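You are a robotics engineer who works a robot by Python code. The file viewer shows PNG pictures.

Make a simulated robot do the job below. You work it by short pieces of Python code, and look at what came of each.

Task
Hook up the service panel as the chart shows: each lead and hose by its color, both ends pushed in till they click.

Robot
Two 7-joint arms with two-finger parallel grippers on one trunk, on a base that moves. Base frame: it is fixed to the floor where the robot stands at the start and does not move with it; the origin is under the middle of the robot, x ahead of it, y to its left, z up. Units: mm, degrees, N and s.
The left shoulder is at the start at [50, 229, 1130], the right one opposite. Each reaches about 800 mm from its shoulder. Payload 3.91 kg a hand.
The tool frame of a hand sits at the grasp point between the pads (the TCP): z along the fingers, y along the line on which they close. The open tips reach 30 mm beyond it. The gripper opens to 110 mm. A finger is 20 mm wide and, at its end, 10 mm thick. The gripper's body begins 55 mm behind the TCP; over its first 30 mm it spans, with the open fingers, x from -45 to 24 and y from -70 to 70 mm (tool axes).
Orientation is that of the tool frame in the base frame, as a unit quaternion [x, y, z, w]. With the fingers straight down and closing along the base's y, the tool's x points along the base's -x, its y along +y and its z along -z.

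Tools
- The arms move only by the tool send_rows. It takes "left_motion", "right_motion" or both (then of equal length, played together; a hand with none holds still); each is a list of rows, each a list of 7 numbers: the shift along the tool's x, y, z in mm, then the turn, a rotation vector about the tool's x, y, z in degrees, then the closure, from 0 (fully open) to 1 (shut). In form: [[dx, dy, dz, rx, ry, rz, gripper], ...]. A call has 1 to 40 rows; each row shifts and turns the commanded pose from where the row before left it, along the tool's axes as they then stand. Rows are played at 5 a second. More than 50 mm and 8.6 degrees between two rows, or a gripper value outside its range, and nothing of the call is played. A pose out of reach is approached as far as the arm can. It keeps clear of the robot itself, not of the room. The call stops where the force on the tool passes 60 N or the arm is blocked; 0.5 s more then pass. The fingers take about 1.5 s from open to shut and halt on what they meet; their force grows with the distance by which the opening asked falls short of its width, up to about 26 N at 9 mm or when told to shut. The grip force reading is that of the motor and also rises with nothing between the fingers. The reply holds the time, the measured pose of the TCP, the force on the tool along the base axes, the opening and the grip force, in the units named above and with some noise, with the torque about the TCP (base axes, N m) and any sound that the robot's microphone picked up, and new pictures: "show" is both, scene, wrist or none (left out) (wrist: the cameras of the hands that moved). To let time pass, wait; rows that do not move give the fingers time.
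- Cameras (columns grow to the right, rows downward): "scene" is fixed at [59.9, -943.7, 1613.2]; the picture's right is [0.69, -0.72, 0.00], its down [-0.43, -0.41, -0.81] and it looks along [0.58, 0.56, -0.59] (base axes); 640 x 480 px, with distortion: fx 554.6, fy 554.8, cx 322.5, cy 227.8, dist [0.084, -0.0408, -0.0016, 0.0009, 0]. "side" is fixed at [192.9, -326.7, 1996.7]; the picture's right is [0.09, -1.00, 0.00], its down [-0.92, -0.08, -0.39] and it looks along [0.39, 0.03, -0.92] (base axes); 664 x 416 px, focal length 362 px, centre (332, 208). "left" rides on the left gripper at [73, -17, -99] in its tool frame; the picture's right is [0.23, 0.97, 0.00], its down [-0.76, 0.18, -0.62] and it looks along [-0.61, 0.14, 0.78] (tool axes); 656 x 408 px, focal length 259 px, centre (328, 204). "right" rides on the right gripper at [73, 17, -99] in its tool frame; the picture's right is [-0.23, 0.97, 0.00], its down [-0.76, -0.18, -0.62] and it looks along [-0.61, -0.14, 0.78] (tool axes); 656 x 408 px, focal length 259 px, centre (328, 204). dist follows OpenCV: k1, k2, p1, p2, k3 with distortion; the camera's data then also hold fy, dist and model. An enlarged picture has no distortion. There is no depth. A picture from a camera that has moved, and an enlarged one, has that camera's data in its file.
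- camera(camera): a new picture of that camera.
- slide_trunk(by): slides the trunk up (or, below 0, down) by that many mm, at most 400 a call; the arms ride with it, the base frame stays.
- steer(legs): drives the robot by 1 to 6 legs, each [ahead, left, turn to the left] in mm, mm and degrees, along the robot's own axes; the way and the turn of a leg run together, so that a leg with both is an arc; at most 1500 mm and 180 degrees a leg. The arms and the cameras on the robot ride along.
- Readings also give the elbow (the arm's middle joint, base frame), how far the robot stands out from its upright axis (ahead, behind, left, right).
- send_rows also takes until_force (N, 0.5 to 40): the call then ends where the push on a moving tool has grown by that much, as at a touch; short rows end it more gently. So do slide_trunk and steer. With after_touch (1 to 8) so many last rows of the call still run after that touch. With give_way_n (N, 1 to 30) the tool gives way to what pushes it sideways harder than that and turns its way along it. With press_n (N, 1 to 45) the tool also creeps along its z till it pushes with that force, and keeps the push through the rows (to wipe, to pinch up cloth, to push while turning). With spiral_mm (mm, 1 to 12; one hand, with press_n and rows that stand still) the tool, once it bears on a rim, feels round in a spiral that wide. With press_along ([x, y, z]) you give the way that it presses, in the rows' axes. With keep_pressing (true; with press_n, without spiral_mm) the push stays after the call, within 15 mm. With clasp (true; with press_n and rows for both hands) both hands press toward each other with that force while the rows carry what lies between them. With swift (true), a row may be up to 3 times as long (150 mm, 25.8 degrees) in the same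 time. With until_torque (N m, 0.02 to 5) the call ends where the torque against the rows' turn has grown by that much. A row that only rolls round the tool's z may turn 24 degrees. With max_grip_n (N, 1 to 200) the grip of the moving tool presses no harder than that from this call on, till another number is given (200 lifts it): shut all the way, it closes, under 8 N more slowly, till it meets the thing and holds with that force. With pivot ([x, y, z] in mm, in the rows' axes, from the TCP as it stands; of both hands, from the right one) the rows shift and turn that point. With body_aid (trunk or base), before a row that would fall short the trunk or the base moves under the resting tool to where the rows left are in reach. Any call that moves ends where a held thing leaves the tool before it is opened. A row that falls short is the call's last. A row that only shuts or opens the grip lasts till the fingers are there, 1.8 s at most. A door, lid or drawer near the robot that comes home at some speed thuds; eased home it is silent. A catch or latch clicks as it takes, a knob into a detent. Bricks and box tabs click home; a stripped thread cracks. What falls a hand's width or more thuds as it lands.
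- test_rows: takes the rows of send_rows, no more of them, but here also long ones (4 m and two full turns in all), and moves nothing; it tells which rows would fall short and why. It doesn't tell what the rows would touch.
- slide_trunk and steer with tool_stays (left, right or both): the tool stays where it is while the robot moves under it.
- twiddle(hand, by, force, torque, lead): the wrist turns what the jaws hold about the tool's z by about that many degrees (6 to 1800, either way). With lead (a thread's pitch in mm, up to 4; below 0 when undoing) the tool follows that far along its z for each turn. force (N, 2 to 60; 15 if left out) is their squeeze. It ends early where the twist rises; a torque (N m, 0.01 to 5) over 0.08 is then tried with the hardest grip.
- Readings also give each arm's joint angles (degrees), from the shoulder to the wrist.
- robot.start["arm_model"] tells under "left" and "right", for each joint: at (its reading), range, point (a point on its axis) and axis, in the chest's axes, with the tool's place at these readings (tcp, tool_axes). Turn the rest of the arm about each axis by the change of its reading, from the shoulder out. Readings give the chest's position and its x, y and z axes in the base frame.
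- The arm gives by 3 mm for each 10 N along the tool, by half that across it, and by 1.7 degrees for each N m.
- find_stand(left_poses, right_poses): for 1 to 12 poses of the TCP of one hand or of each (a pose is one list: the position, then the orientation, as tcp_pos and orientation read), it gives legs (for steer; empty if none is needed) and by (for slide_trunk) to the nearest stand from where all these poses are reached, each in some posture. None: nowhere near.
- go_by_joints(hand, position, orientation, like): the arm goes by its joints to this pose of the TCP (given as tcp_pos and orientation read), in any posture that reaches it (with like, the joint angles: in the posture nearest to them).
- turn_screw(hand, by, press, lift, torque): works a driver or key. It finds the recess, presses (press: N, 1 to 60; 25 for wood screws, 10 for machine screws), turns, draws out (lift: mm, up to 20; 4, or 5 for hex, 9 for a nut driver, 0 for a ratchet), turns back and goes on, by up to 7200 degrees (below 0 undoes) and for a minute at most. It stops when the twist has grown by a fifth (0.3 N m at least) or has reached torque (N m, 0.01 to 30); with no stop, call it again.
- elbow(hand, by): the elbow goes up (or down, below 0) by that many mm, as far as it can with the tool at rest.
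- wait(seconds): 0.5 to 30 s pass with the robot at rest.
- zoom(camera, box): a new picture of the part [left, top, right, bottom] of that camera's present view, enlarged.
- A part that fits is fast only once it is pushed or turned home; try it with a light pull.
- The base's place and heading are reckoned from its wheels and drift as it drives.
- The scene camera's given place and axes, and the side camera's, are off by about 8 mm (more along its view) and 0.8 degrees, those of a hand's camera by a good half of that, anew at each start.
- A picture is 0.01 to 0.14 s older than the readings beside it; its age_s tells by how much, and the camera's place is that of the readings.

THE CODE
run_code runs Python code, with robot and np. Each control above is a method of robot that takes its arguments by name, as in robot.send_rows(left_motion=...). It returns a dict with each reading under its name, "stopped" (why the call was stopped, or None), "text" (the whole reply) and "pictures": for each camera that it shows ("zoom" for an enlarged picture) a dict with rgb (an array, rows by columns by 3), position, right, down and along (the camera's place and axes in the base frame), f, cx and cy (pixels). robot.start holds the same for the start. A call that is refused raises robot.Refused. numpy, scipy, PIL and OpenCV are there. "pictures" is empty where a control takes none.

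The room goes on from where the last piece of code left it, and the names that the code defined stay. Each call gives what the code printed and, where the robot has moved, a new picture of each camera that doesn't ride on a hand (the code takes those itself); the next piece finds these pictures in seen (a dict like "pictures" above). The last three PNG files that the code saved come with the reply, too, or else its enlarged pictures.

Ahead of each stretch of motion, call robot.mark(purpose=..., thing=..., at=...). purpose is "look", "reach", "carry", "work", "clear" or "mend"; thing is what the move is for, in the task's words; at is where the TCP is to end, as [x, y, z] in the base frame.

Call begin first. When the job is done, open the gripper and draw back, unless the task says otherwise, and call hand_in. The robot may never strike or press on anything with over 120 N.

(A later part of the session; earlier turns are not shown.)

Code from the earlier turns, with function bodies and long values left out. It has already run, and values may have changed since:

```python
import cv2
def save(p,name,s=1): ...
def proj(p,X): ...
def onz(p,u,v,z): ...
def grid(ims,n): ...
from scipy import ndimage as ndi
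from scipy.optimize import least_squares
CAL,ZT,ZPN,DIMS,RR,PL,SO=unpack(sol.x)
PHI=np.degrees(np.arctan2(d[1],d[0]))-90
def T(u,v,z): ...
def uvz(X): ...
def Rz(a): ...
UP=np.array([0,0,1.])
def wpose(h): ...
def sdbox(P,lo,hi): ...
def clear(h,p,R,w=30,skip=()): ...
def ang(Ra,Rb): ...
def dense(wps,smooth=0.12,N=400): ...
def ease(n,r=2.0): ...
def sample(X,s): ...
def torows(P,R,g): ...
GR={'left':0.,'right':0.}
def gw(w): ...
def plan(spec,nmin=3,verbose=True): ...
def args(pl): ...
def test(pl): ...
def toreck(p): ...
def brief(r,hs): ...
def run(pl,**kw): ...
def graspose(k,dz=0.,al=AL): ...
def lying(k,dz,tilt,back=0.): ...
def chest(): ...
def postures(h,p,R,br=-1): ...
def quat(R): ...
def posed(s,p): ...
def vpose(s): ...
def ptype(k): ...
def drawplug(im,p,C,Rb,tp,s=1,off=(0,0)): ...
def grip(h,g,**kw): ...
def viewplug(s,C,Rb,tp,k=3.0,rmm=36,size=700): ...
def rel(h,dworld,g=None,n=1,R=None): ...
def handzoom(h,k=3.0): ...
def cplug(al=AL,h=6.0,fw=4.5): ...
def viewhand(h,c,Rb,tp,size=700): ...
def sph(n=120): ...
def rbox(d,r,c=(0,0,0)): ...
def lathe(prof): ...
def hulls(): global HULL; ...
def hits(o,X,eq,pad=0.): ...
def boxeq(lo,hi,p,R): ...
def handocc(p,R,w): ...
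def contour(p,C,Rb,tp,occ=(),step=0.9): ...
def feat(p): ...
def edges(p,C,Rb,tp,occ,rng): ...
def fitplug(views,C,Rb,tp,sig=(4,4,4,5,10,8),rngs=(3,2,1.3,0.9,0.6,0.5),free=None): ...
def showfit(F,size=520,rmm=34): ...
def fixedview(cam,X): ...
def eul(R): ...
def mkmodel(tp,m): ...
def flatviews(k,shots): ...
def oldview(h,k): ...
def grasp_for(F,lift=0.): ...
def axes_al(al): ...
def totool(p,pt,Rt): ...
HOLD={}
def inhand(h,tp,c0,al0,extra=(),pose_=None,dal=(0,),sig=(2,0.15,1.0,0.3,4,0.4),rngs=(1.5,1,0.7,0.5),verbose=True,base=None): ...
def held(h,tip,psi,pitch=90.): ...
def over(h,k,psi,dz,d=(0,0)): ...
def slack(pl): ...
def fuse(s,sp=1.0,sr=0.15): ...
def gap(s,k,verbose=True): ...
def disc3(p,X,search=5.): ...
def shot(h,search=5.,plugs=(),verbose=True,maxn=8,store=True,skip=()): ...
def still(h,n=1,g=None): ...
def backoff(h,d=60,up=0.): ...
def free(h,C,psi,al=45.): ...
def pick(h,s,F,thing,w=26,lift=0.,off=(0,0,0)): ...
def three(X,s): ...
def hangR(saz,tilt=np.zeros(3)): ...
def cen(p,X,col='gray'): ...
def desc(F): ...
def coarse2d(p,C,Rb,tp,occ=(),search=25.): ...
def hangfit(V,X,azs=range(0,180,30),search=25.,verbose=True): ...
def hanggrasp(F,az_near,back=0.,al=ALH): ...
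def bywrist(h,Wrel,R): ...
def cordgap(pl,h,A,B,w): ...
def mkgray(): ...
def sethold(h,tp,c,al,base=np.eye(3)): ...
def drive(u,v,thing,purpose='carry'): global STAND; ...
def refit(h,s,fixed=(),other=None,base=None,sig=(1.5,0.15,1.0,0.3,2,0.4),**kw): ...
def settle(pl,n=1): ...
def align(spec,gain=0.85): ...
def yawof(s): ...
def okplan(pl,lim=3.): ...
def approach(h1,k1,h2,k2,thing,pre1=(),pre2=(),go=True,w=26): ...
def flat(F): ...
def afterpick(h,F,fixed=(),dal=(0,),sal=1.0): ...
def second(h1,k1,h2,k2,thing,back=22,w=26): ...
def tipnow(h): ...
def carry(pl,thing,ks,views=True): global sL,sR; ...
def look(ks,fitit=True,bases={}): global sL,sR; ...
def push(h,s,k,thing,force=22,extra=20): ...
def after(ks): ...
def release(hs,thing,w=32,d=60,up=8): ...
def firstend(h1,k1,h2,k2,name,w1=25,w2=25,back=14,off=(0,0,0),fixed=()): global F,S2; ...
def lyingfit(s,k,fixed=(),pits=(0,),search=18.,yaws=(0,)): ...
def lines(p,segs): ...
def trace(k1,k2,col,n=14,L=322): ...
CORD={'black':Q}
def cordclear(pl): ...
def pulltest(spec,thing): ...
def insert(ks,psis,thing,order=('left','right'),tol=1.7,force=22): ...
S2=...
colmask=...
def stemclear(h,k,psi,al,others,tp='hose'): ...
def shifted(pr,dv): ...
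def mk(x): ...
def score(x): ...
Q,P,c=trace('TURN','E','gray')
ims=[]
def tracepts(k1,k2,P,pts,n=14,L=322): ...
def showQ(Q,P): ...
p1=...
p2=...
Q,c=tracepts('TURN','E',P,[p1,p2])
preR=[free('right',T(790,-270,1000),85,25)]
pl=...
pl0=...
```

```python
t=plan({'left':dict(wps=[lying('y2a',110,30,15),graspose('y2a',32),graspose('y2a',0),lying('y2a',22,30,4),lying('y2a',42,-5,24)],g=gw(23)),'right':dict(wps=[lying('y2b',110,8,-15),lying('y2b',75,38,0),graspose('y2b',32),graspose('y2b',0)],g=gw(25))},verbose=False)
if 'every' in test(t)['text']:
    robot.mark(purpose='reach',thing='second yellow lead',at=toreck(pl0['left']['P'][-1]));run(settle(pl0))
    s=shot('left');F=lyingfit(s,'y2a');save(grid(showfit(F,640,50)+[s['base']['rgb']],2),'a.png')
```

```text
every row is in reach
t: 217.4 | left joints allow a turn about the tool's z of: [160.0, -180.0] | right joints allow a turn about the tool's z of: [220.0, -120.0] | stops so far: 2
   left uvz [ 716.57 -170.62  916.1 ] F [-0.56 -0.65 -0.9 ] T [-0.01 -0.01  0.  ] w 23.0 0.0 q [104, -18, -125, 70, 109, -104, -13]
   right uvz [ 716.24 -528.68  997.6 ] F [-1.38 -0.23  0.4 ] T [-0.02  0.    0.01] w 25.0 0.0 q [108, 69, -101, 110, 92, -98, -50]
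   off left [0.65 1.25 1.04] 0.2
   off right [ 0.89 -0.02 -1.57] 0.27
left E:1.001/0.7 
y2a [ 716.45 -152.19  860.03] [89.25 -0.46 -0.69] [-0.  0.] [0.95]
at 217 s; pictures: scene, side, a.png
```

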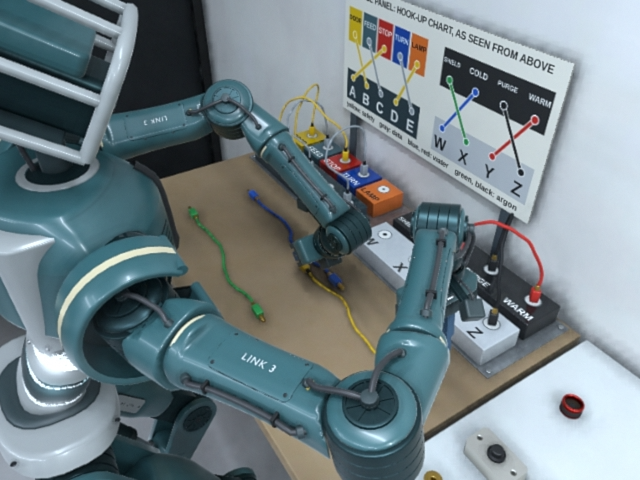

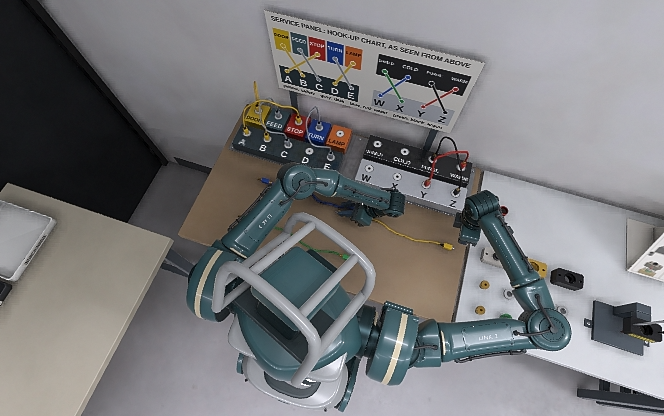

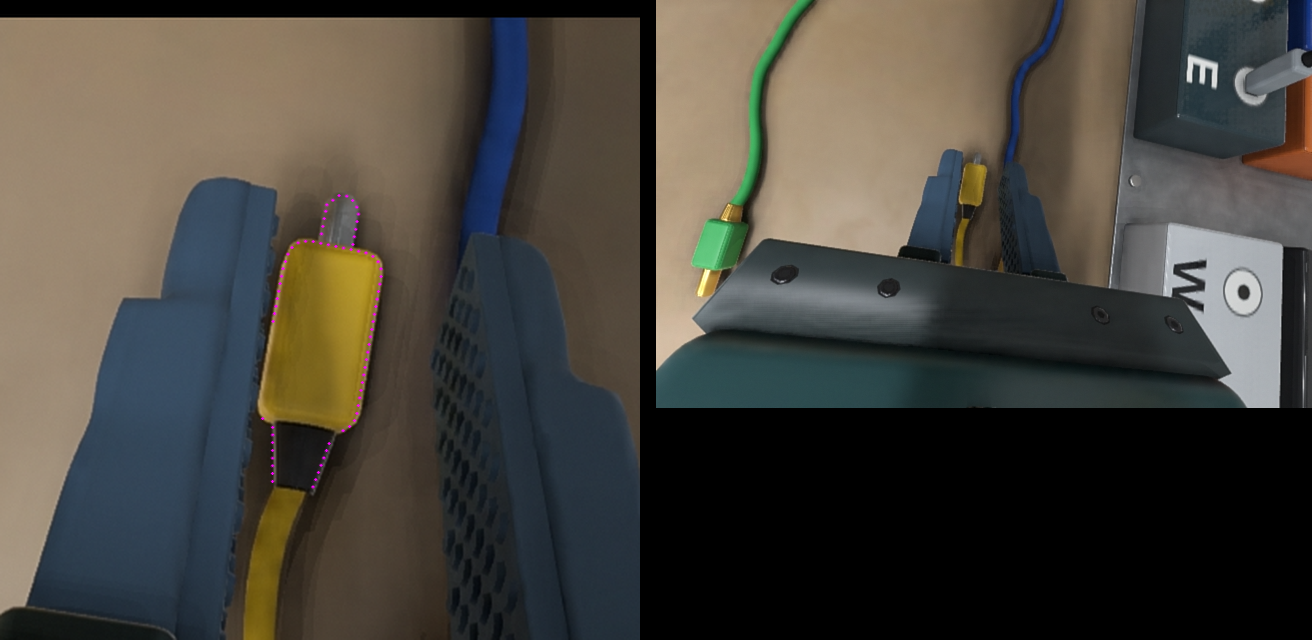

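```python
v=F['views'][0];m=colmask(v['rgb'],'blue');ys,xs=np.nonzero(m)
X=np.array([uvz(onz(v,x_,y_,ZT+3)) for x_,y_ in zip(xs[::7],ys[::7])])
for v0 in range(-175,-110,8):
    sel=(X[:,1]>v0)&(X[:,1]<=v0+8)
    if sel.any(): print(v0,np.round(np.percentile(X[sel,0],[2,50,98]),1))
pz=fixedview('scene',F['C']);save(pz,'a.png')
print(uvz(F['C']))
```

```text
-175 [684.8 696.  750.8]
-167 [685.2 695.8 730.6]
-159 [686.  696.1 707. ]
-151 [692.6 699.7 706.4]
-143 [692.8 699.3 706. ]
-135 [693.8 701.6 742.6]
-127 [736.9 739.9 743. ]
-119 [737.6 740.6 743.7]
-111 [738.2 741.1 744.2]
[ 716.45 -152.19  860.03]
at 217 s; pictures: a.png
```

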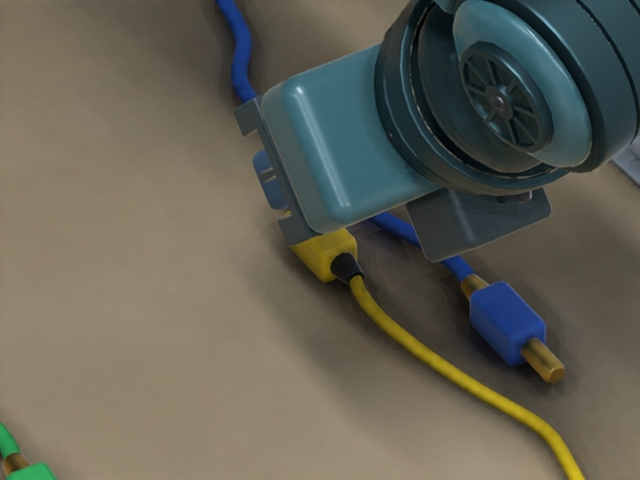

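```python
ok=firstend('left','y2a','right','y2b','second yellow lead',23,25,back=24,off=(-2,0,0));print(ok)
```

```text
y2a [ 716.47 -152.19  860.07] [89.34 -0.6  -1.  ] [-0.  0.] [0.95]
{'body': ('table', 37.7), 'wrist': ('table', 78.7), 'cam': ('table', 128.9), 'fing': ('table', 2.3)}
t: 219.2 | left joints allow a turn about the tool's z of: [160.0, -180.0] | stops so far: 2
   left uvz [ 712.76 -170.59  884.6 ] F [ 0.02 -0.1  -0.1 ] T [-0.01  0.01 -0.01] w 23.0 0.1 q [99, -18, -124, 69, 104, -104, -12]
   off left [-1.1  -0.87  1.09] 0.18
t: 220.0 | left joints allow a turn about the tool's z of: [160.0, -180.0] | stops so far: 2
   left uvz [ 713.01 -170.33  884.8 ] F [1.02 0.04 0.4 ] T [0.01 0.02 0.01] w 14.3 26.6 q [98, -18, -124, 69, 104, -104, -11]
expected [-2.04  3.56 30.46] 44.8
left c [-3.14  0.1  28.81] alpha 44.9 ay -0.001 tip [13.17  0.07 45.17] sd [0.27 0.62 0.86] shift [0.1  0.03] [0.9]
left 10 rows; least clearance {'body': ('table', 42.8), 'wrist': ('table', 84.8), 'cam': ('table', 133.9), 'fing': ('table', 5.3)}
right 10 rows; least clearance {'body': ('table', 68.9), 'wrist': ('table', 109.9), 'cam': ('table', 160.1), 'fing': ('table', 33.5)}
hand gap 100
every row is in reach
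t: 222.6 | left joints allow a turn about the tool's z of: [160.0, -210.0] | right joints allow a turn about the tool's z of: [190.0, -150.0] | stops so far: 2
   left uvz [ 718.89 -172.64  930.7 ] F [ 0.24  0.27 -0.1 ] T [0.01 0.   0.  ] w 14.2 26.0 q [102, 17, -106, 99, 100, -71, -11]
   right uvz [ 711.68 -497.18  915.4 ] F [-0.02  0.1  -0.1 ] T [ 0.02  0.01 -0.04] w 25.0 0.1 q [102, 45, -122, 112, 72, -107, -23]
   off left [ 2.26 -0.12 -0.13] 0.48
   off right [-3.32 -1.57  0.54] 0.21
y2b [ 717.45 -515.01  860.3 ] [-92.74   3.45   3.74] [-0.  0.] [0.99]
True
at 223 s; pictures: scene, side, b.png, a.png
```

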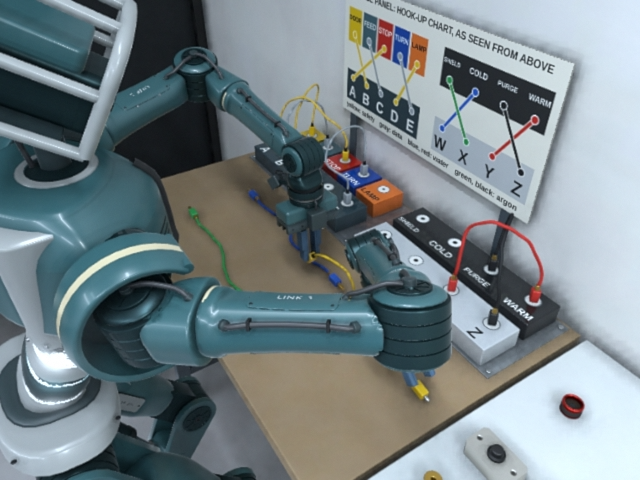

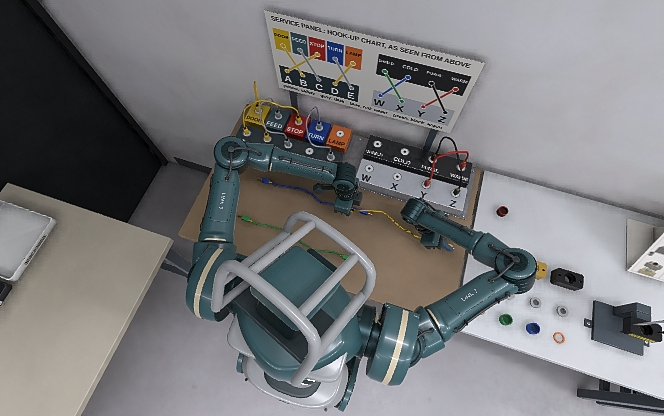

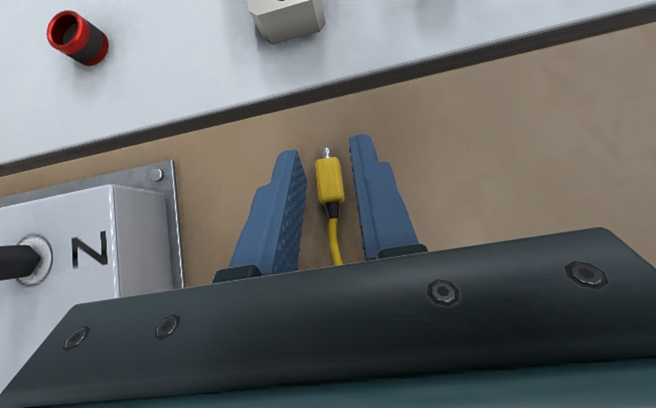

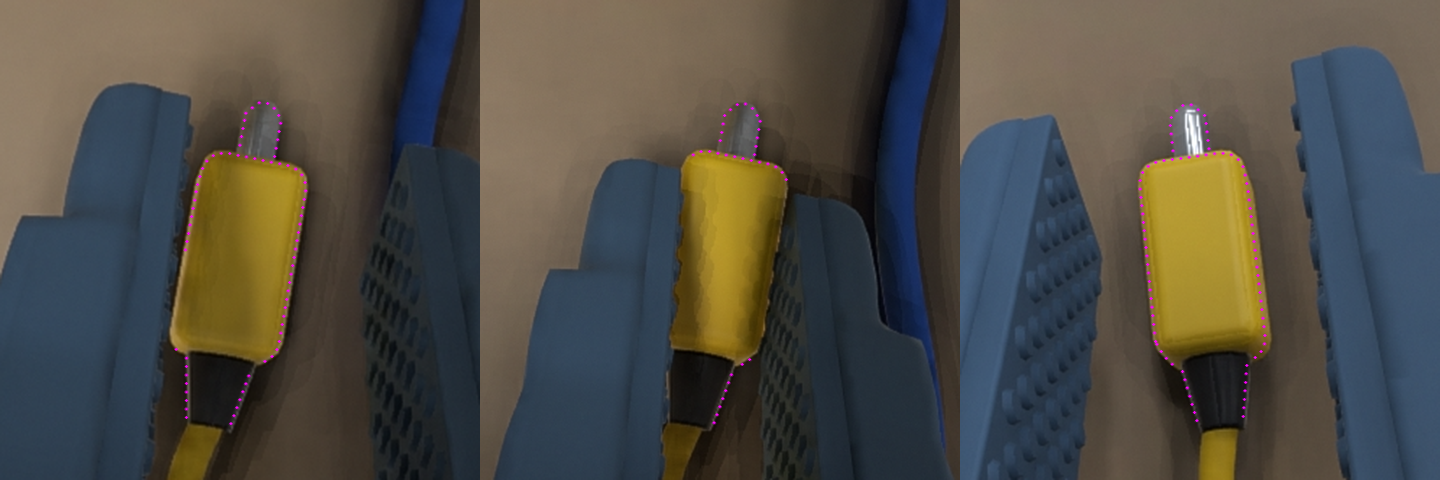

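```python
r,_,_=pick('right',S2,F,'second yellow lead, right plug',25,lift=0.8)
if GR['right']==1:
    Fr=afterpick('right',F,['scene'],dal=(-3,0,3),sal=4);save(grid(showfit(Fr,560),2),'a.png')
    KS={'left':'D','right':'LAMP'};psis={'left':10,'right':58}
    print(tipnow('left'),tipnow('right'))
    pl=plan({'left':dict(wps=[held('left',T(730,-130,925),75,75),held('left',T(770,-40,935),40,88),held('left',T(830,18,928),14),held('left',T(880,25,920),10),over('left','D',10,9)]),
         'right':dict(wps=[held('right',T(720,-490,905),88,35),held('right',T(790,-320,975),78,75),held('right',T(900,-170,1005),66),held('right',T(985,-75,985),58),held('right',T(997,-56,940),58),over('right','LAMP',58,11)])})
    slack(pl);cordclear(pl);print(okplan(pl))
    for h in pl: print(np.round([uvz(p+R@HOLD[h]['tip']) for p,R in zip(pl[h]['P'],pl[h]['R'])]).astype(int).tolist())
```

```text
{'body': ('table', 37.7), 'wrist': ('table', 78.7), 'cam': ('table', 128.9), 'fing': ('table', 2.3)}
t: 224.2 | right joints allow a turn about the tool's z of: [190.0, -150.0] | stops so far: 2
   right uvz [ 719.44 -497.4   883.2 ] F [ 0.17  0.14 -0.2 ] T [ 0.02 -0.01 -0.02] w 25.0 0.1 q [100, 41, -124, 108, 72, -104, -20]
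   off right [ 1.94 -0.99 -0.06] 0.26
t: 224.8 | right joints allow a turn about the tool's z of: [190.0, -150.0] | stops so far: 2
   right uvz [ 719.28 -496.72  883.5 ] F [ 0.61  0.46 -0.6 ] T [-0.01  0.01  0.01] w 13.9 26.2 q [99, 41, -124, 108, 72, -104, -20]
expected [-2.06  1.6  29.26] 41.3
right c [-2.44 -0.12 27.6 ] alpha 39.6 ay 0.005 tip [12.3  -0.01 45.39] sd [0.32 0.55 1.03] shift [-0.09  0.03  0.6  -0.2 ] [0.94, 1.0]
[ 718.31 -163.11  884.52] [ 717.74 -537.07  859.67]
left 21 rows; least clearance {'body': ('C', 63.3), 'wrist': ('C', 119.9), 'cam': ('table', 90.1), 'fing': ('panel', 22.0)}
right 21 rows; least clearance {'body': ('chart', 13.2), 'wrist': ('chart', 48.8), 'cam': ('panel', 60.5), 'fing': ('table', 5.3)}
hand gap 91
cable needed [308, 308, 308, 307, 308, 307, 295, 283, 274, 267, 263, 257, 250, 246, 240, 236, 230, 227, 219, 190, 171, 167] pin clearance [7, 9, 17, 28, 40, 52, 63, 73, 75, 76, 77, 79, 80, 75, 64, 53, 43, 35, 29, 24, 14, 9]
left cords {'gray1': (43, 21), 'gray2': (25, 20)}
right cords {'gray2': (50, 21)}
right hand would fall short: row 20 (row 20: joint 4 at its end (1 is at the shoulder); short by 11.0 mm and 0.0 degrees; no clear posture reaches the last pose from here; it does with the base 100.0 mm ahead and 0.0 to the left; it does with the tool turned by [3.0, -27.0, -14.0] degrees about the base axes; with body_aid the robot looks for a place from which the rows are in reach)
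False
[[718, -163, 885], [719, -162, 886], [720, -157, 892], [722, -151, 899], [724, -144, 907], [727, -138, 915], [729, -131, 923], [734, -120, 926], [740, -107, 927], [746, -94, 929], [752, -81, 930], [758, -68, 932], [764, -54, 933], [771, -40, 935], [783, -28, 934], [796, -16, 932], [808, -4, 931], [821, 9, 929], [838, 19, 927], [868, 23, 922], [887, 25, 912], [892, 25, 907]]
[[718, -537, 860], [718, -534, 862], [718, -526, 870], [719, -515, 881], [719, -503, 893], [721, -488, 904], [732, -461, 916], [744, -430, 927], [757, -399, 940], [769, -369, 953], [782, -338, 967], [801, -305, 978], [826, -270, 985], [852, -235, 992], [877, -201, 999], [903, -167, 1003], [930, -136, 998], [957, -106, 991], [982, -77, 981], [994, -60, 949], [997, -55, 919], [997, -55, 909]]
at 225 s; pictures: scene, side, a.png
```

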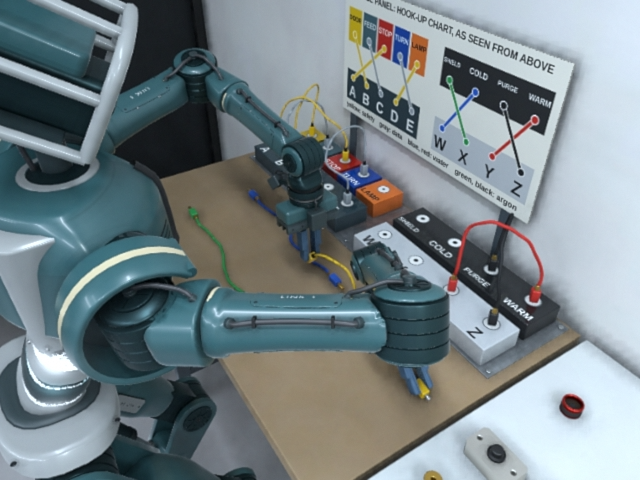

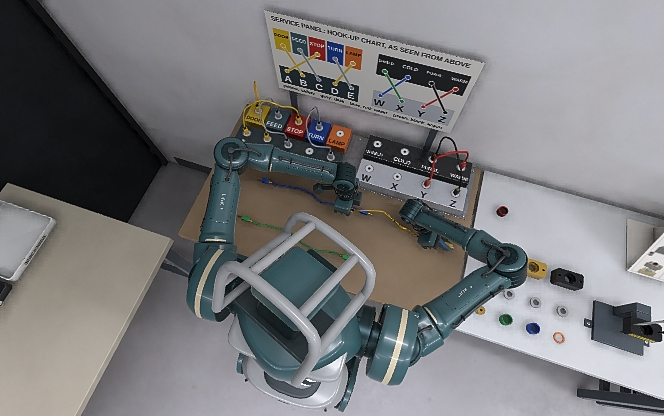

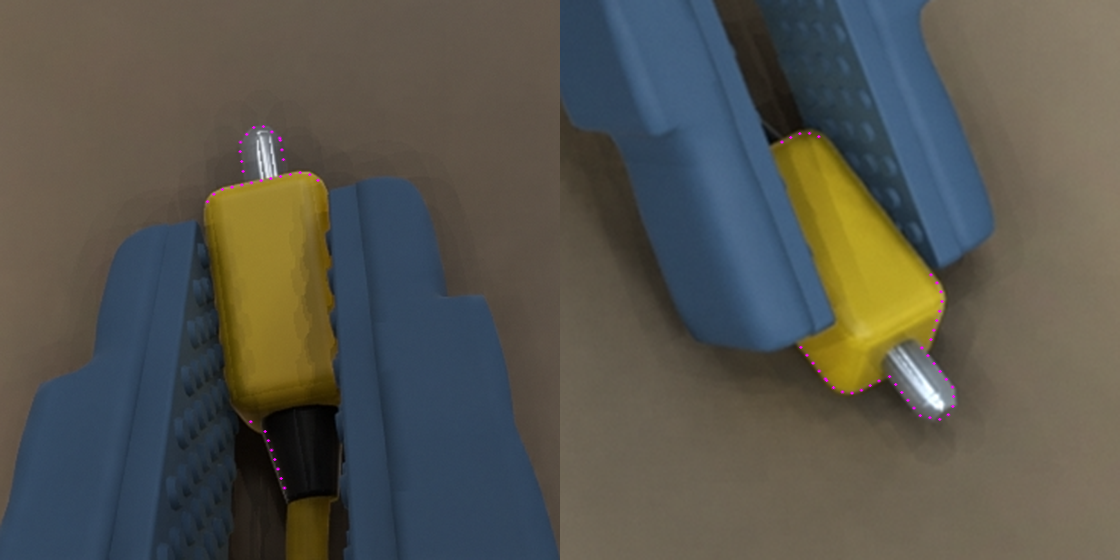

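```python
def y2plan(ps,deep=False,verbose=True):
    return plan({'left':dict(wps=[held('left',T(730,-130,925),75,75),held('left',T(770,-40,935),40,88),held('left',T(830,18,928),14),held('left',T(880,25,920),10),over('left','D',10,9)]),
         'right':dict(wps=[held('right',T(720,-490,905),88,35),held('right',T(790,-320,975),72,75),held('right',T(900,-170,1005),ps+12),held('right',T(985,-75,985),ps),held('right',T(997,-56,940),ps),over('right','LAMP',ps,-22 if deep else 11)])},verbose=verbose)
for ps in (48,42,36,30,24):
    print('---',ps);q=y2plan(ps,True,False);test(q);cordclear(q);print(clear('right',*over('right','LAMP',ps,-9),32))
```

```text
--- 48
every row is in reach
left cords {'gray1': (43, 22), 'gray2': (25, 21)}
right cords {'gray2': (25, 22)}
{'body': ('E', 21.6), 'wrist': ('chart', 62.8), 'cam': ('panel', 40.5), 'fing': ('panel', 4.3)}
--- 42
every row is in reach
left cords {'gray1': (43, 22), 'gray2': (25, 21)}
right cords {'gray2': (18, 22)}
{'body': ('E', 19.5), 'wrist': ('chart', 71.0), 'cam': ('panel', 40.5), 'fing': ('panel', 4.3)}
--- 36
every row is in reach
left cords {'gray1': (43, 22), 'gray2': (25, 21)}
right cords {'gray2': (12, 22)}
{'body': ('E', 19.4), 'wrist': ('E', 67.4), 'cam': ('panel', 40.5), 'fing': ('panel', 4.3)}
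--- 30
every row is in reach
left cords {'gray1': (43, 22), 'gray2': (25, 21)}
right cords {'gray2': (6, 22)}
{'body': ('E', 19.7), 'wrist': ('E', 62.0), 'cam': ('E', 33.4), 'fing': ('panel', 4.3)}
--- 24
every row is in reach
left cords {'gray1': (43, 23), 'gray2': (25, 22)}
right cords {'gray2': (7, 23)}
{'body': ('E', 23.2), 'wrist': ('E', 56.9), 'cam': ('E', 27.1), 'fing': ('panel', 4.3)}
at 225 s; pictures: scene, side
```

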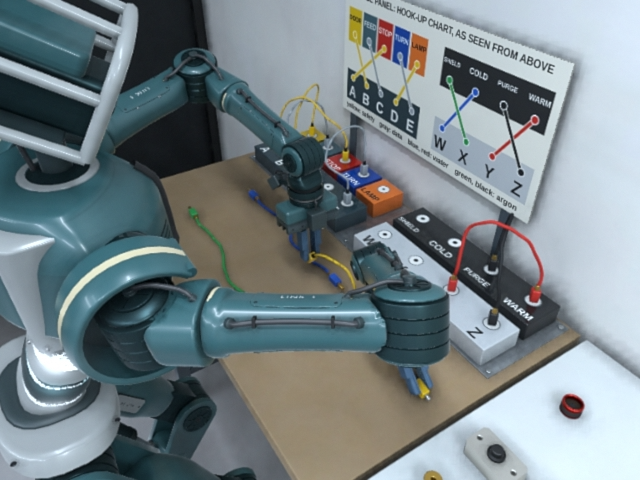

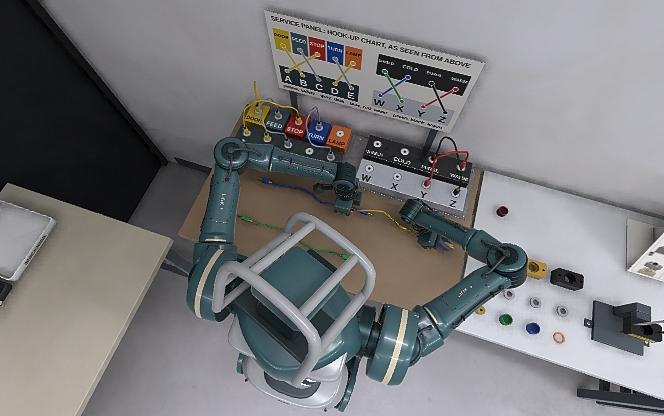

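```python
psis={'left':10,'right':40};pl=y2plan(40);slack(pl);cordclear(pl)
if okplan(pl): carry(pl,'second yellow lead to D and LAMP',KS)
```

```text
left 21 rows; least clearance {'body': ('C', 63.3), 'wrist': ('C', 119.9), 'cam': ('table', 90.1), 'fing': ('panel', 22.0)}
right 21 rows; least clearance {'body': ('chart', 33.0), 'wrist': ('chart', 73.6), 'cam': ('panel', 60.5), 'fing': ('table', 5.3)}
hand gap 73
cable needed [308, 308, 307, 307, 307, 306, 295, 284, 275, 269, 265, 260, 253, 247, 241, 236, 230, 227, 219, 190, 171, 167] pin clearance [7, 9, 17, 29, 40, 52, 63, 73, 75, 76, 77, 79, 80, 75, 64, 53, 43, 35, 29, 24, 14, 9]
left cords {'gray1': (43, 21), 'gray2': (25, 20)}
right cords {'gray2': (29, 21)}
every row is in reach
t: 229.5 | left joints allow a turn about the tool's z of: [260.0, -200.0] | right joints allow a turn about the tool's z of: [170.0, -170.0] | stops so far: 2
   left uvz [869.55  29.18 952.7 ] F [-0.34  0.12  0.2 ] T [ 0.02  0.01 -0.01] w 14.2 26.0 q [93, 51, -102, 108, 49, -53, 63]
   right uvz [985.09 -66.32 951.1 ] F [-0.56 -0.65  0.  ] T [-0.02 -0.01 -0.02] w 13.9 25.8 q [87, -10, -94, 30, 91, -46, 1]
   off left [-0.62 -0.02  4.41] 0.3
   off right [ 2.75  0.91 -0.28] 0.29
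left D:1.000/1.0 C:1.002/0.8 E:1.006/0.6 B:0.999/0.7 STOP:0.999/0.7 LAMP:0.997/1.0 FEED:1.007/0.6 SHIELD:1.004/1.0 
right LAMP:0.998/1.0 TURN:1.002/0.7 STOP:1.003/0.8 FEED:1.004/0.7 DOOR:1.008/0.6 
left c [-3.14 -0.04 28.97] alpha 45.5 ay 0.004 tip [13.32  0.06 45.18] sd [0.22 0.44 0.86] shift [-0.04 -0.01] [0.99]
left D tip-socket [-0.87  0.74 12.31] axis [-0.52  0.56] seen
right c [-2.47 -0.08 27.2 ] alpha 39.9 ay 0.005 tip [12.36  0.03 44.91] sd [0.28 0.44 0.84] shift [-0.08  0.01] [0.98]
right LAMP tip-socket [ 2.43  0.64 11.13] axis [-0.61  0.06] seen
at 230 s; pictures: scene, side, a.png, b.png
```

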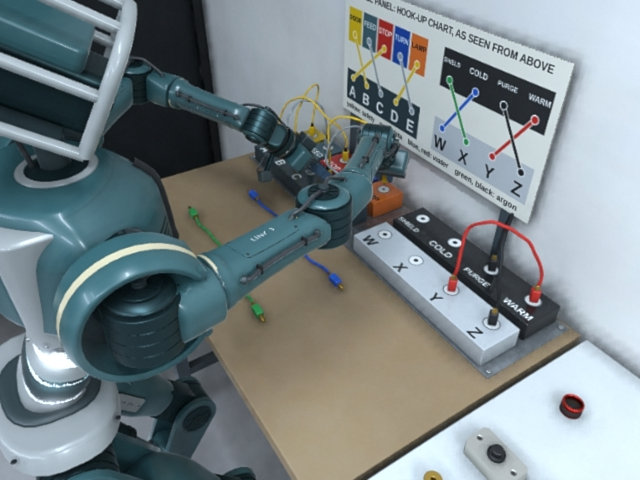

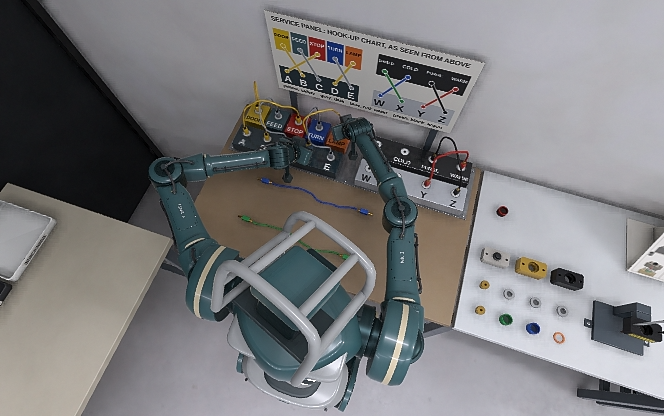

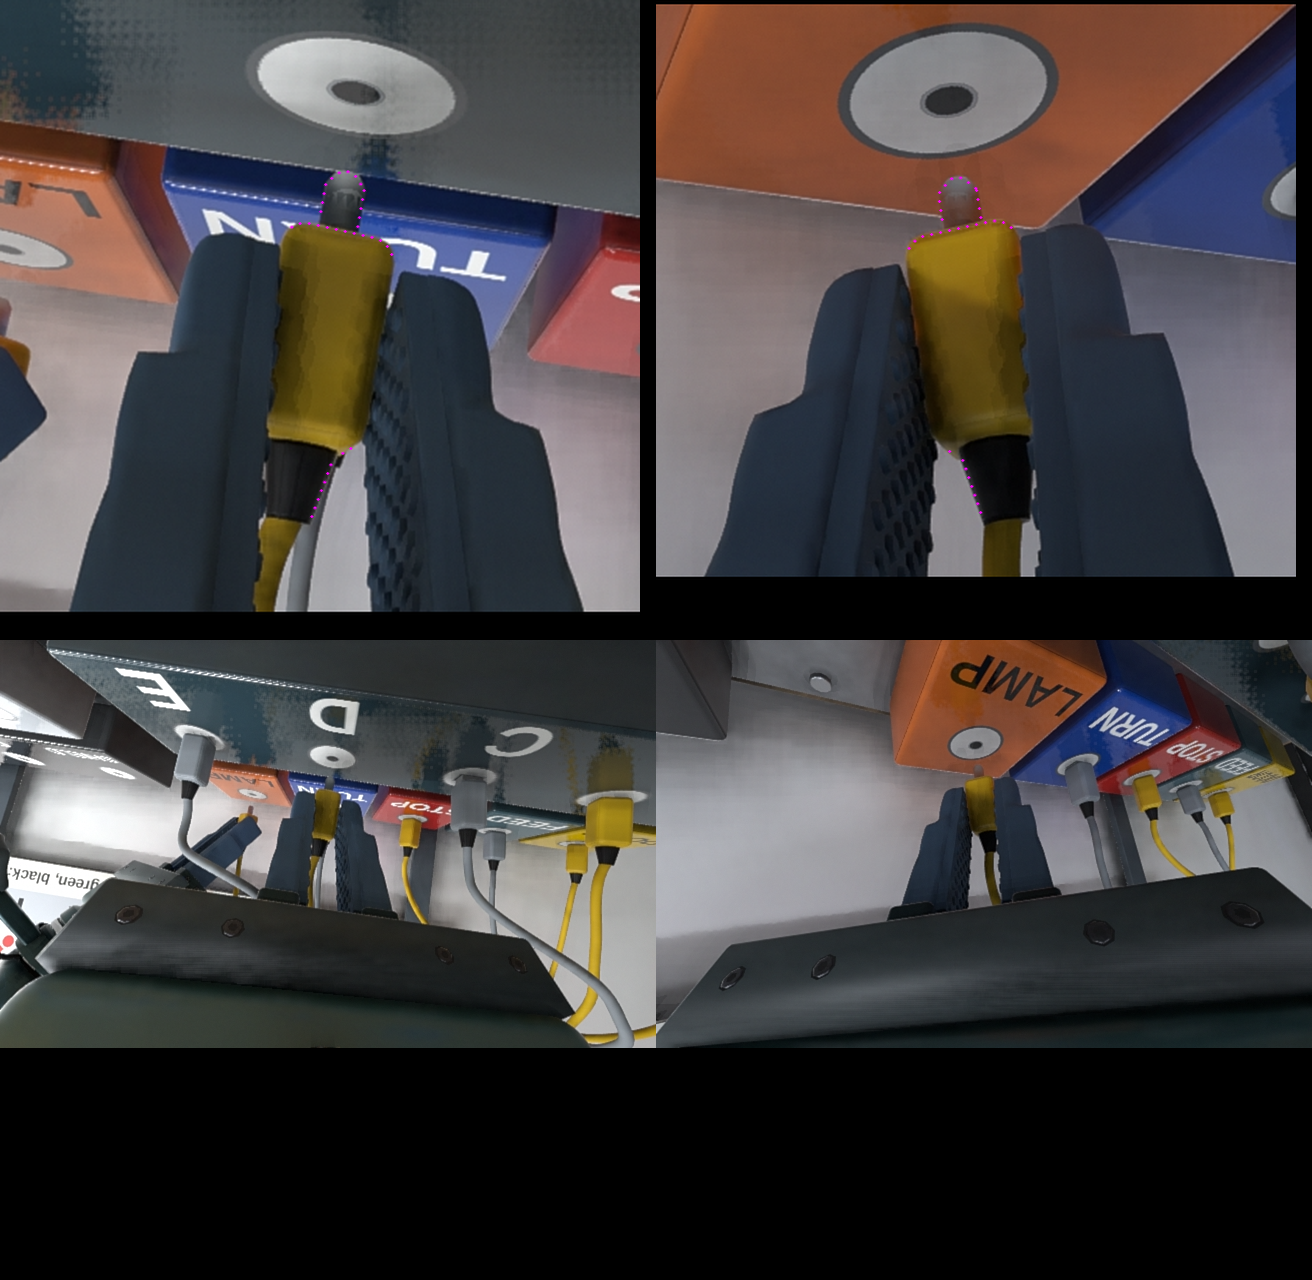

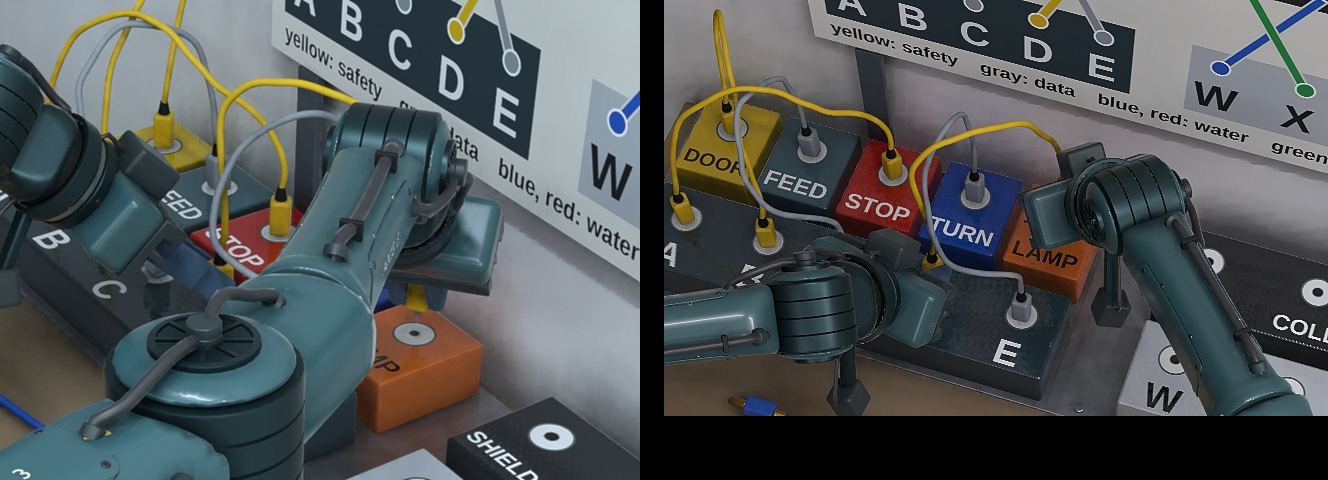

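```python
robot.mark(purpose='carry',thing='second yellow lead to D and LAMP',at=toreck(over('left','D',10,4)[0]))
if insert(KS,psis,'second yellow lead',tol=1.7):
    pulltest(KS,'second yellow lead')
after(KS)
```

```text
t: 230.4 | left joints allow a turn about the tool's z of: [270.0, -200.0] | right joints allow a turn about the tool's z of: [170.0, -170.0] | stops so far: 2
   left uvz [869.24  29.35 941.02] F [-0.75 -0.29 -1.3 ] T [0.01 0.   0.03] w 14.2 26.4 q [91, 51, -102, 108, 46, -52, 65]
   right uvz [980.57 -68.52 944.32] F [ 0.65 -0.15 -0.6 ] T [0.01 0.02 0.  ] w 13.9 25.9 q [87, -8, -95, 35, 90, -45, 4]
left D tip-socket [-0.97 -0.14  2.53] axis [0.15 0.07] seen
t: 232.5 | left joints allow a turn about the tool's z of: [270.0, -200.0] | heard: snap | stops so far: 2 | stopped in row 8 (left hand): the force on the tool changed by as much as was asked; the commanded pose now lies on the row's line, as far along as the tool got
   left uvz [869.37  30.1  930.72] F [-2.1   1.86  3.7 ] T [ 0.02 -0.01  0.06] w 14.2 25.8 q [89, 51, -102, 108, 42, -52, 67]
left D tip-socket [-0.32 -0.22 -8.64] axis [0.8  0.25] NOT SEEN
right LAMP tip-socket [-2.04 -1.06  4.26] axis [0.07 0.19] seen
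t: 234.6 | right joints allow a turn about the tool's z of: [170.0, -170.0] | heard: snap | stops so far: 2 | stopped in row 8 (right hand): the force on the tool changed by as much as was asked; the commanded pose now lies on the row's line, as far along as the tool got
   right uvz [982.63 -68.13 931.32] F [-1.31 -0.53  2.8 ] T [0.07 0.01 0.02] w 13.9 25.8 q [85, -9, -94, 33, 88, -43, 2]
right LAMP tip-socket [ 1.34  1.04 -9.68] axis [0.85 0.75] NOT SEEN
t: 235.5 | left joints allow a turn about the tool's z of: [270.0, -200.0] | right joints allow a turn about the tool's z of: [170.0, -170.0] | stops so far: 2
   left uvz [869.88  30.11 931.12] F [-2.28 -0.35 -3.8 ] T [-0.02  0.15 -0.03] w 14.2 25.7 q [89, 51, -102, 108, 44, -52, 66]
   right uvz [983.51 -67.51 931.92] F [ 3.3  4.2 -4.8] T [ 0.02 -0.05  0.  ] w 13.9 25.6 q [85, -9, -93, 31, 89, -44, 1]
left D tip-socket [-0.38 -0.11 -8.63] axis [0.01 0.26] NOT SEEN
right LAMP tip-socket [ 1.15  0.9  -9.79] axis [-0.33  0.22] NOT SEEN
at 236 s; pictures: scene, side, a.png
```

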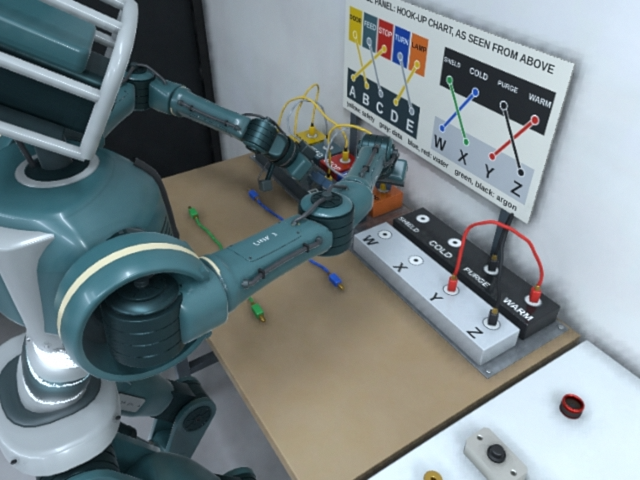

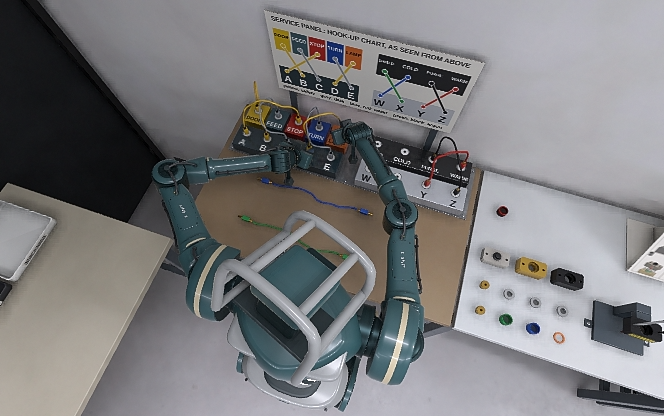

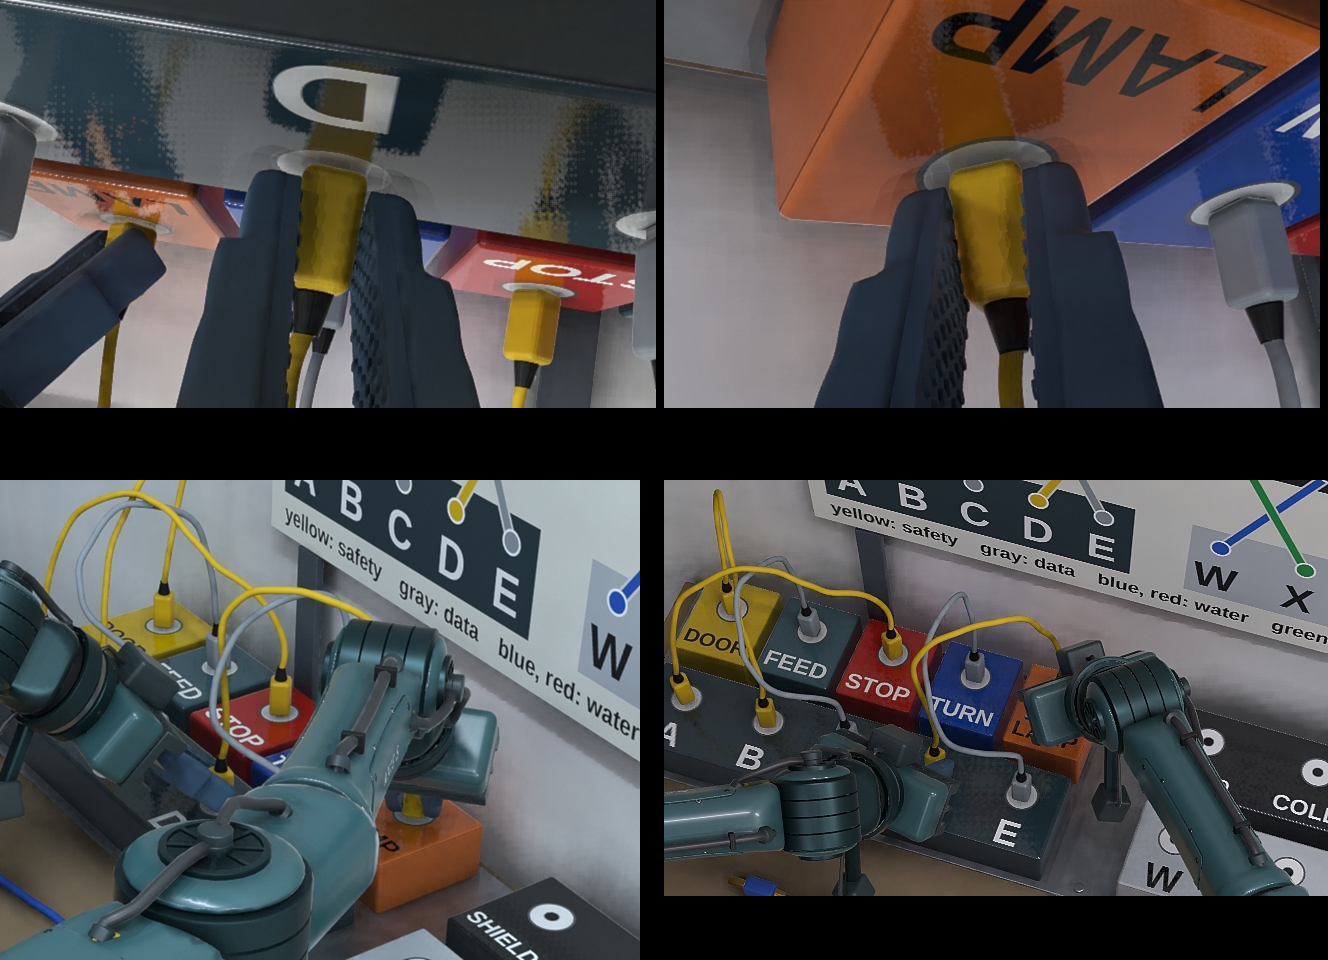

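```python
q=plan({h:dict(wps=[backoff(h,65,u_)],g=gw(32),n=4) for h,u_ in (('left',2),('right',10))});cordclear(q)
release(['left','right'],'second yellow lead',d=65,up={'left':2,'right':10})
Q,P,c=trace('D','LAMP','yellow');print(c,np.round([uvz(q) for q in Q[::2]]).tolist());showQ(Q,P);CORD['yellow2']=Q
for k in ['bl1','bl2','gr1','gr2']:
    C=np.r_[PL[k][:2],ZT+7.5];V=[(fixedview(c_,C),(),1,0.8) for c_ in ('scene','side')]
    try:
        Fk=fitplug(V,C,Rz(PL[k][2]),'hose',sig=(5,5,0.7,2,3,8));print(k,uvz(Fk['C']),eul(Fk['R']),Fk['score'],uvz(C))
    except Exception as e: print(k,e)
```

```text
left 4 rows; least clearance {'body': ('C', 59.9), 'wrist': ('panel', 114.5), 'cam': ('table', 77.2), 'fing': ('D', 5.5)}
right 4 rows; least clearance {'body': ('E', 25.7), 'wrist': ('chart', 75.9), 'cam': ('panel', 46.9), 'fing': ('LAMP', 4.3)}
hand gap 73
left cords {'gray1': (37, 0), 'gray2': (21, 0)}
right cords {'gray2': (20, 0)}
t: 238.1 | left joints allow a turn about the tool's z of: [260.0, -200.0] | right joints allow a turn about the tool's z of: [160.0, -190.0] | stops so far: 2
   left uvz [825.85  37.3  983.22] F [-1.   -0.55 -0.2 ] T [ 0.02 -0.   -0.03] w 32.0 0.1 q [94, 58, -99, 120, 48, -59, 65]
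   right uvz [949.47 -93.52 996.52] F [ 0.73 -0.03 -0.3 ] T [-0.05 -0.    0.  ] w 31.9 0.1 q [93, 4, -94, 57, 84, -49, 17]
   off left [1.68 0.29 4.9 ] 0.56
   off right [-2.03  0.76  5.13] 0.4
323.129283443049 [[892.0, 25.0, 936.0], [902.0, 35.0, 980.0], [902.0, 42.0, 1024.0], [906.0, 21.0, 1062.0], [942.0, 5.0, 1049.0], [975.0, -12.0, 1019.0], [996.0, -39.0, 984.0], [997.0, -55.0, 936.0]]
bl1 [749.77 140.07 860.3 ] [89.76  0.78  1.2 ] [1.0, 1.0] [749.87 140.03 860.33]
bl2 [ 747.25 -222.53  860.33] [-90.91   0.35  -1.16] [1.0, 1.0] [ 747.22 -222.49  860.33]
gr1 [596.52 146.71 860.27] [86.89  0.37 -0.02] [1.0, 1.0] [596.63 146.7  860.33]
gr2 [ 576.11 -215.42  860.31] [-93.36  -0.6    0.18] [0.96, 0.54] [ 576.14 -214.97  860.33]
at 238 s; pictures: scene, side, a.png
```

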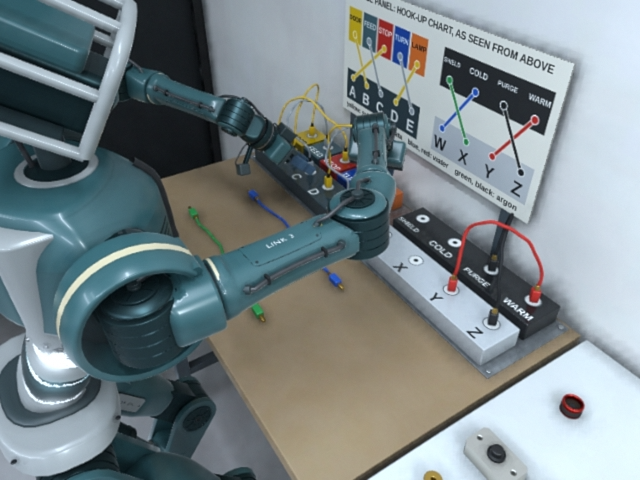

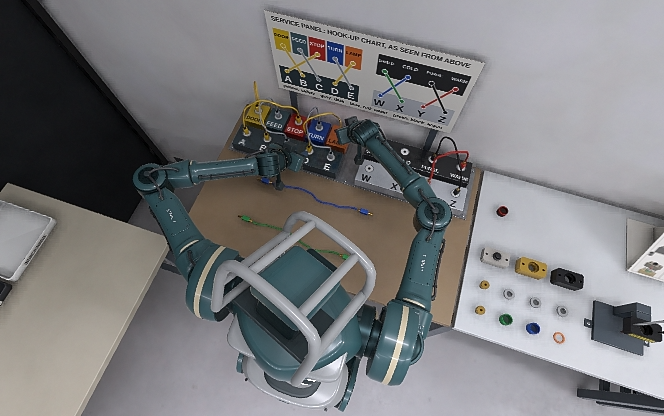

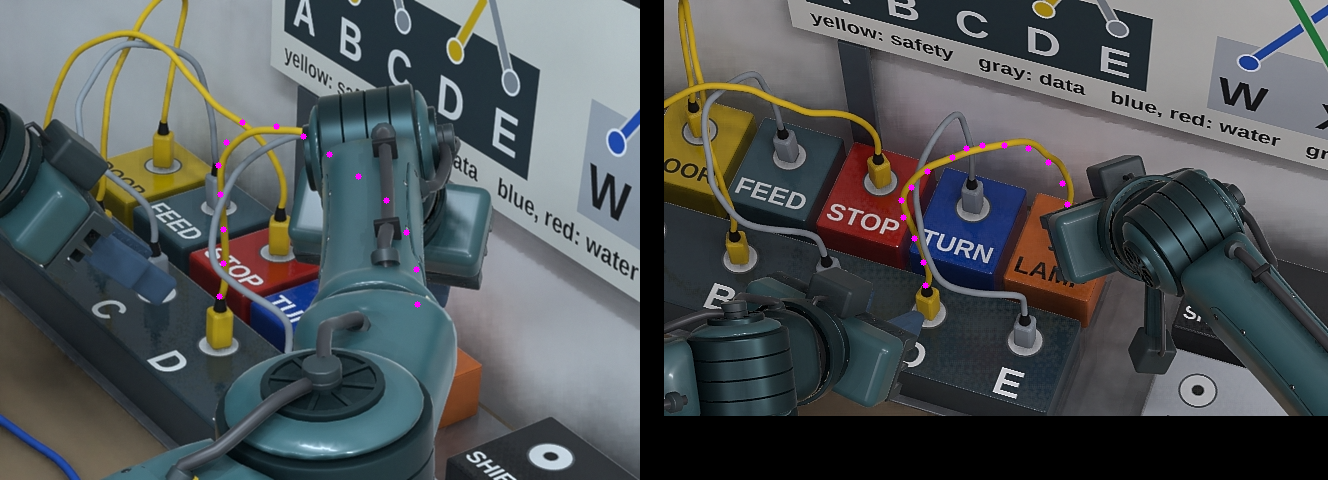

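```python
pl0=plan({'left':dict(wps=[lying('bl1',110,30,15),graspose('bl1',32)],g=gw(26)),'right':dict(wps=[lying('bl2',110,8,-15)],g=gw(26))})
cordclear(pl0);print(okplan(pl0))
t=plan({'left':dict(wps=[lying('bl1',110,30,15),graspose('bl1',32),graspose('bl1',0),lying('bl1',22,30,4),lying('bl1',42,-5,24)],g=gw(26)),'right':dict(wps=[lying('bl2',110,8,-15),lying('bl2',75,38,0),graspose('bl2',32),graspose('bl2',0)],g=gw(26))},verbose=False);test(t)
for h in pl0: print(np.round([uvz(p) for p in pl0[h]['P'][::2]]).tolist(),np.round([uvz(R[:,2]) for R in pl0[h]['R'][::2]],1).tolist())
```

```text
left 18 rows; least clearance {'body': ('panel', 49.3), 'wrist': ('panel', 93.6), 'cam': ('table', 124.9), 'fing': ('table', 33.5)}
right 18 rows; least clearance {'body': ('chart', 67.7), 'wrist': ('chart', 108.2), 'cam': ('panel', 105.3), 'fing': ('E', 38.1)}
hand gap 107
left cords {'gray1': (58, 3), 'gray2': (32, 0), 'yellow2': (28, 0)}
right cords {'gray2': (44, 4), 'yellow2': (25, 0)}
every row is in reach
True
every row is in reach
[[826.0, 38.0, 983.0], [820.0, 43.0, 984.0], [809.0, 54.0, 986.0], [799.0, 64.0, 988.0], [788.0, 75.0, 990.0], [777.0, 86.0, 992.0], [766.0, 97.0, 994.0], [756.0, 107.0, 993.0], [750.0, 117.0, 953.0], [750.0, 121.0, 915.0]] [[0.7, -0.1, -0.7], [0.7, -0.1, -0.7], [0.5, -0.1, -0.8], [0.4, -0.0, -0.9], [0.3, 0.1, -1.0], [0.2, 0.2, -1.0], [0.1, 0.3, -1.0], [0.0, 0.4, -0.9], [-0.0, 0.6, -0.8], [-0.0, 0.7, -0.7]]
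[[950.0, -93.0, 996.0], [937.0, -102.0, 996.0], [912.0, -120.0, 997.0], [886.0, -138.0, 997.0], [861.0, -156.0, 998.0], [836.0, -174.0, 998.0], [810.0, -191.0, 998.0], [785.0, -209.0, 999.0], [760.0, -227.0, 999.0], [747.0, -236.0, 999.0]] [[0.5, 0.4, -0.8], [0.5, 0.4, -0.8], [0.4, 0.4, -0.9], [0.3, 0.3, -0.9], [0.2, 0.2, -0.9], [0.2, 0.2, -1.0], [0.1, 0.1, -1.0], [0.1, 0.0, -1.0], [0.0, -0.1, -1.0], [-0.0, -0.1, -1.0]]
at 238 s; pictures: scene, side
```

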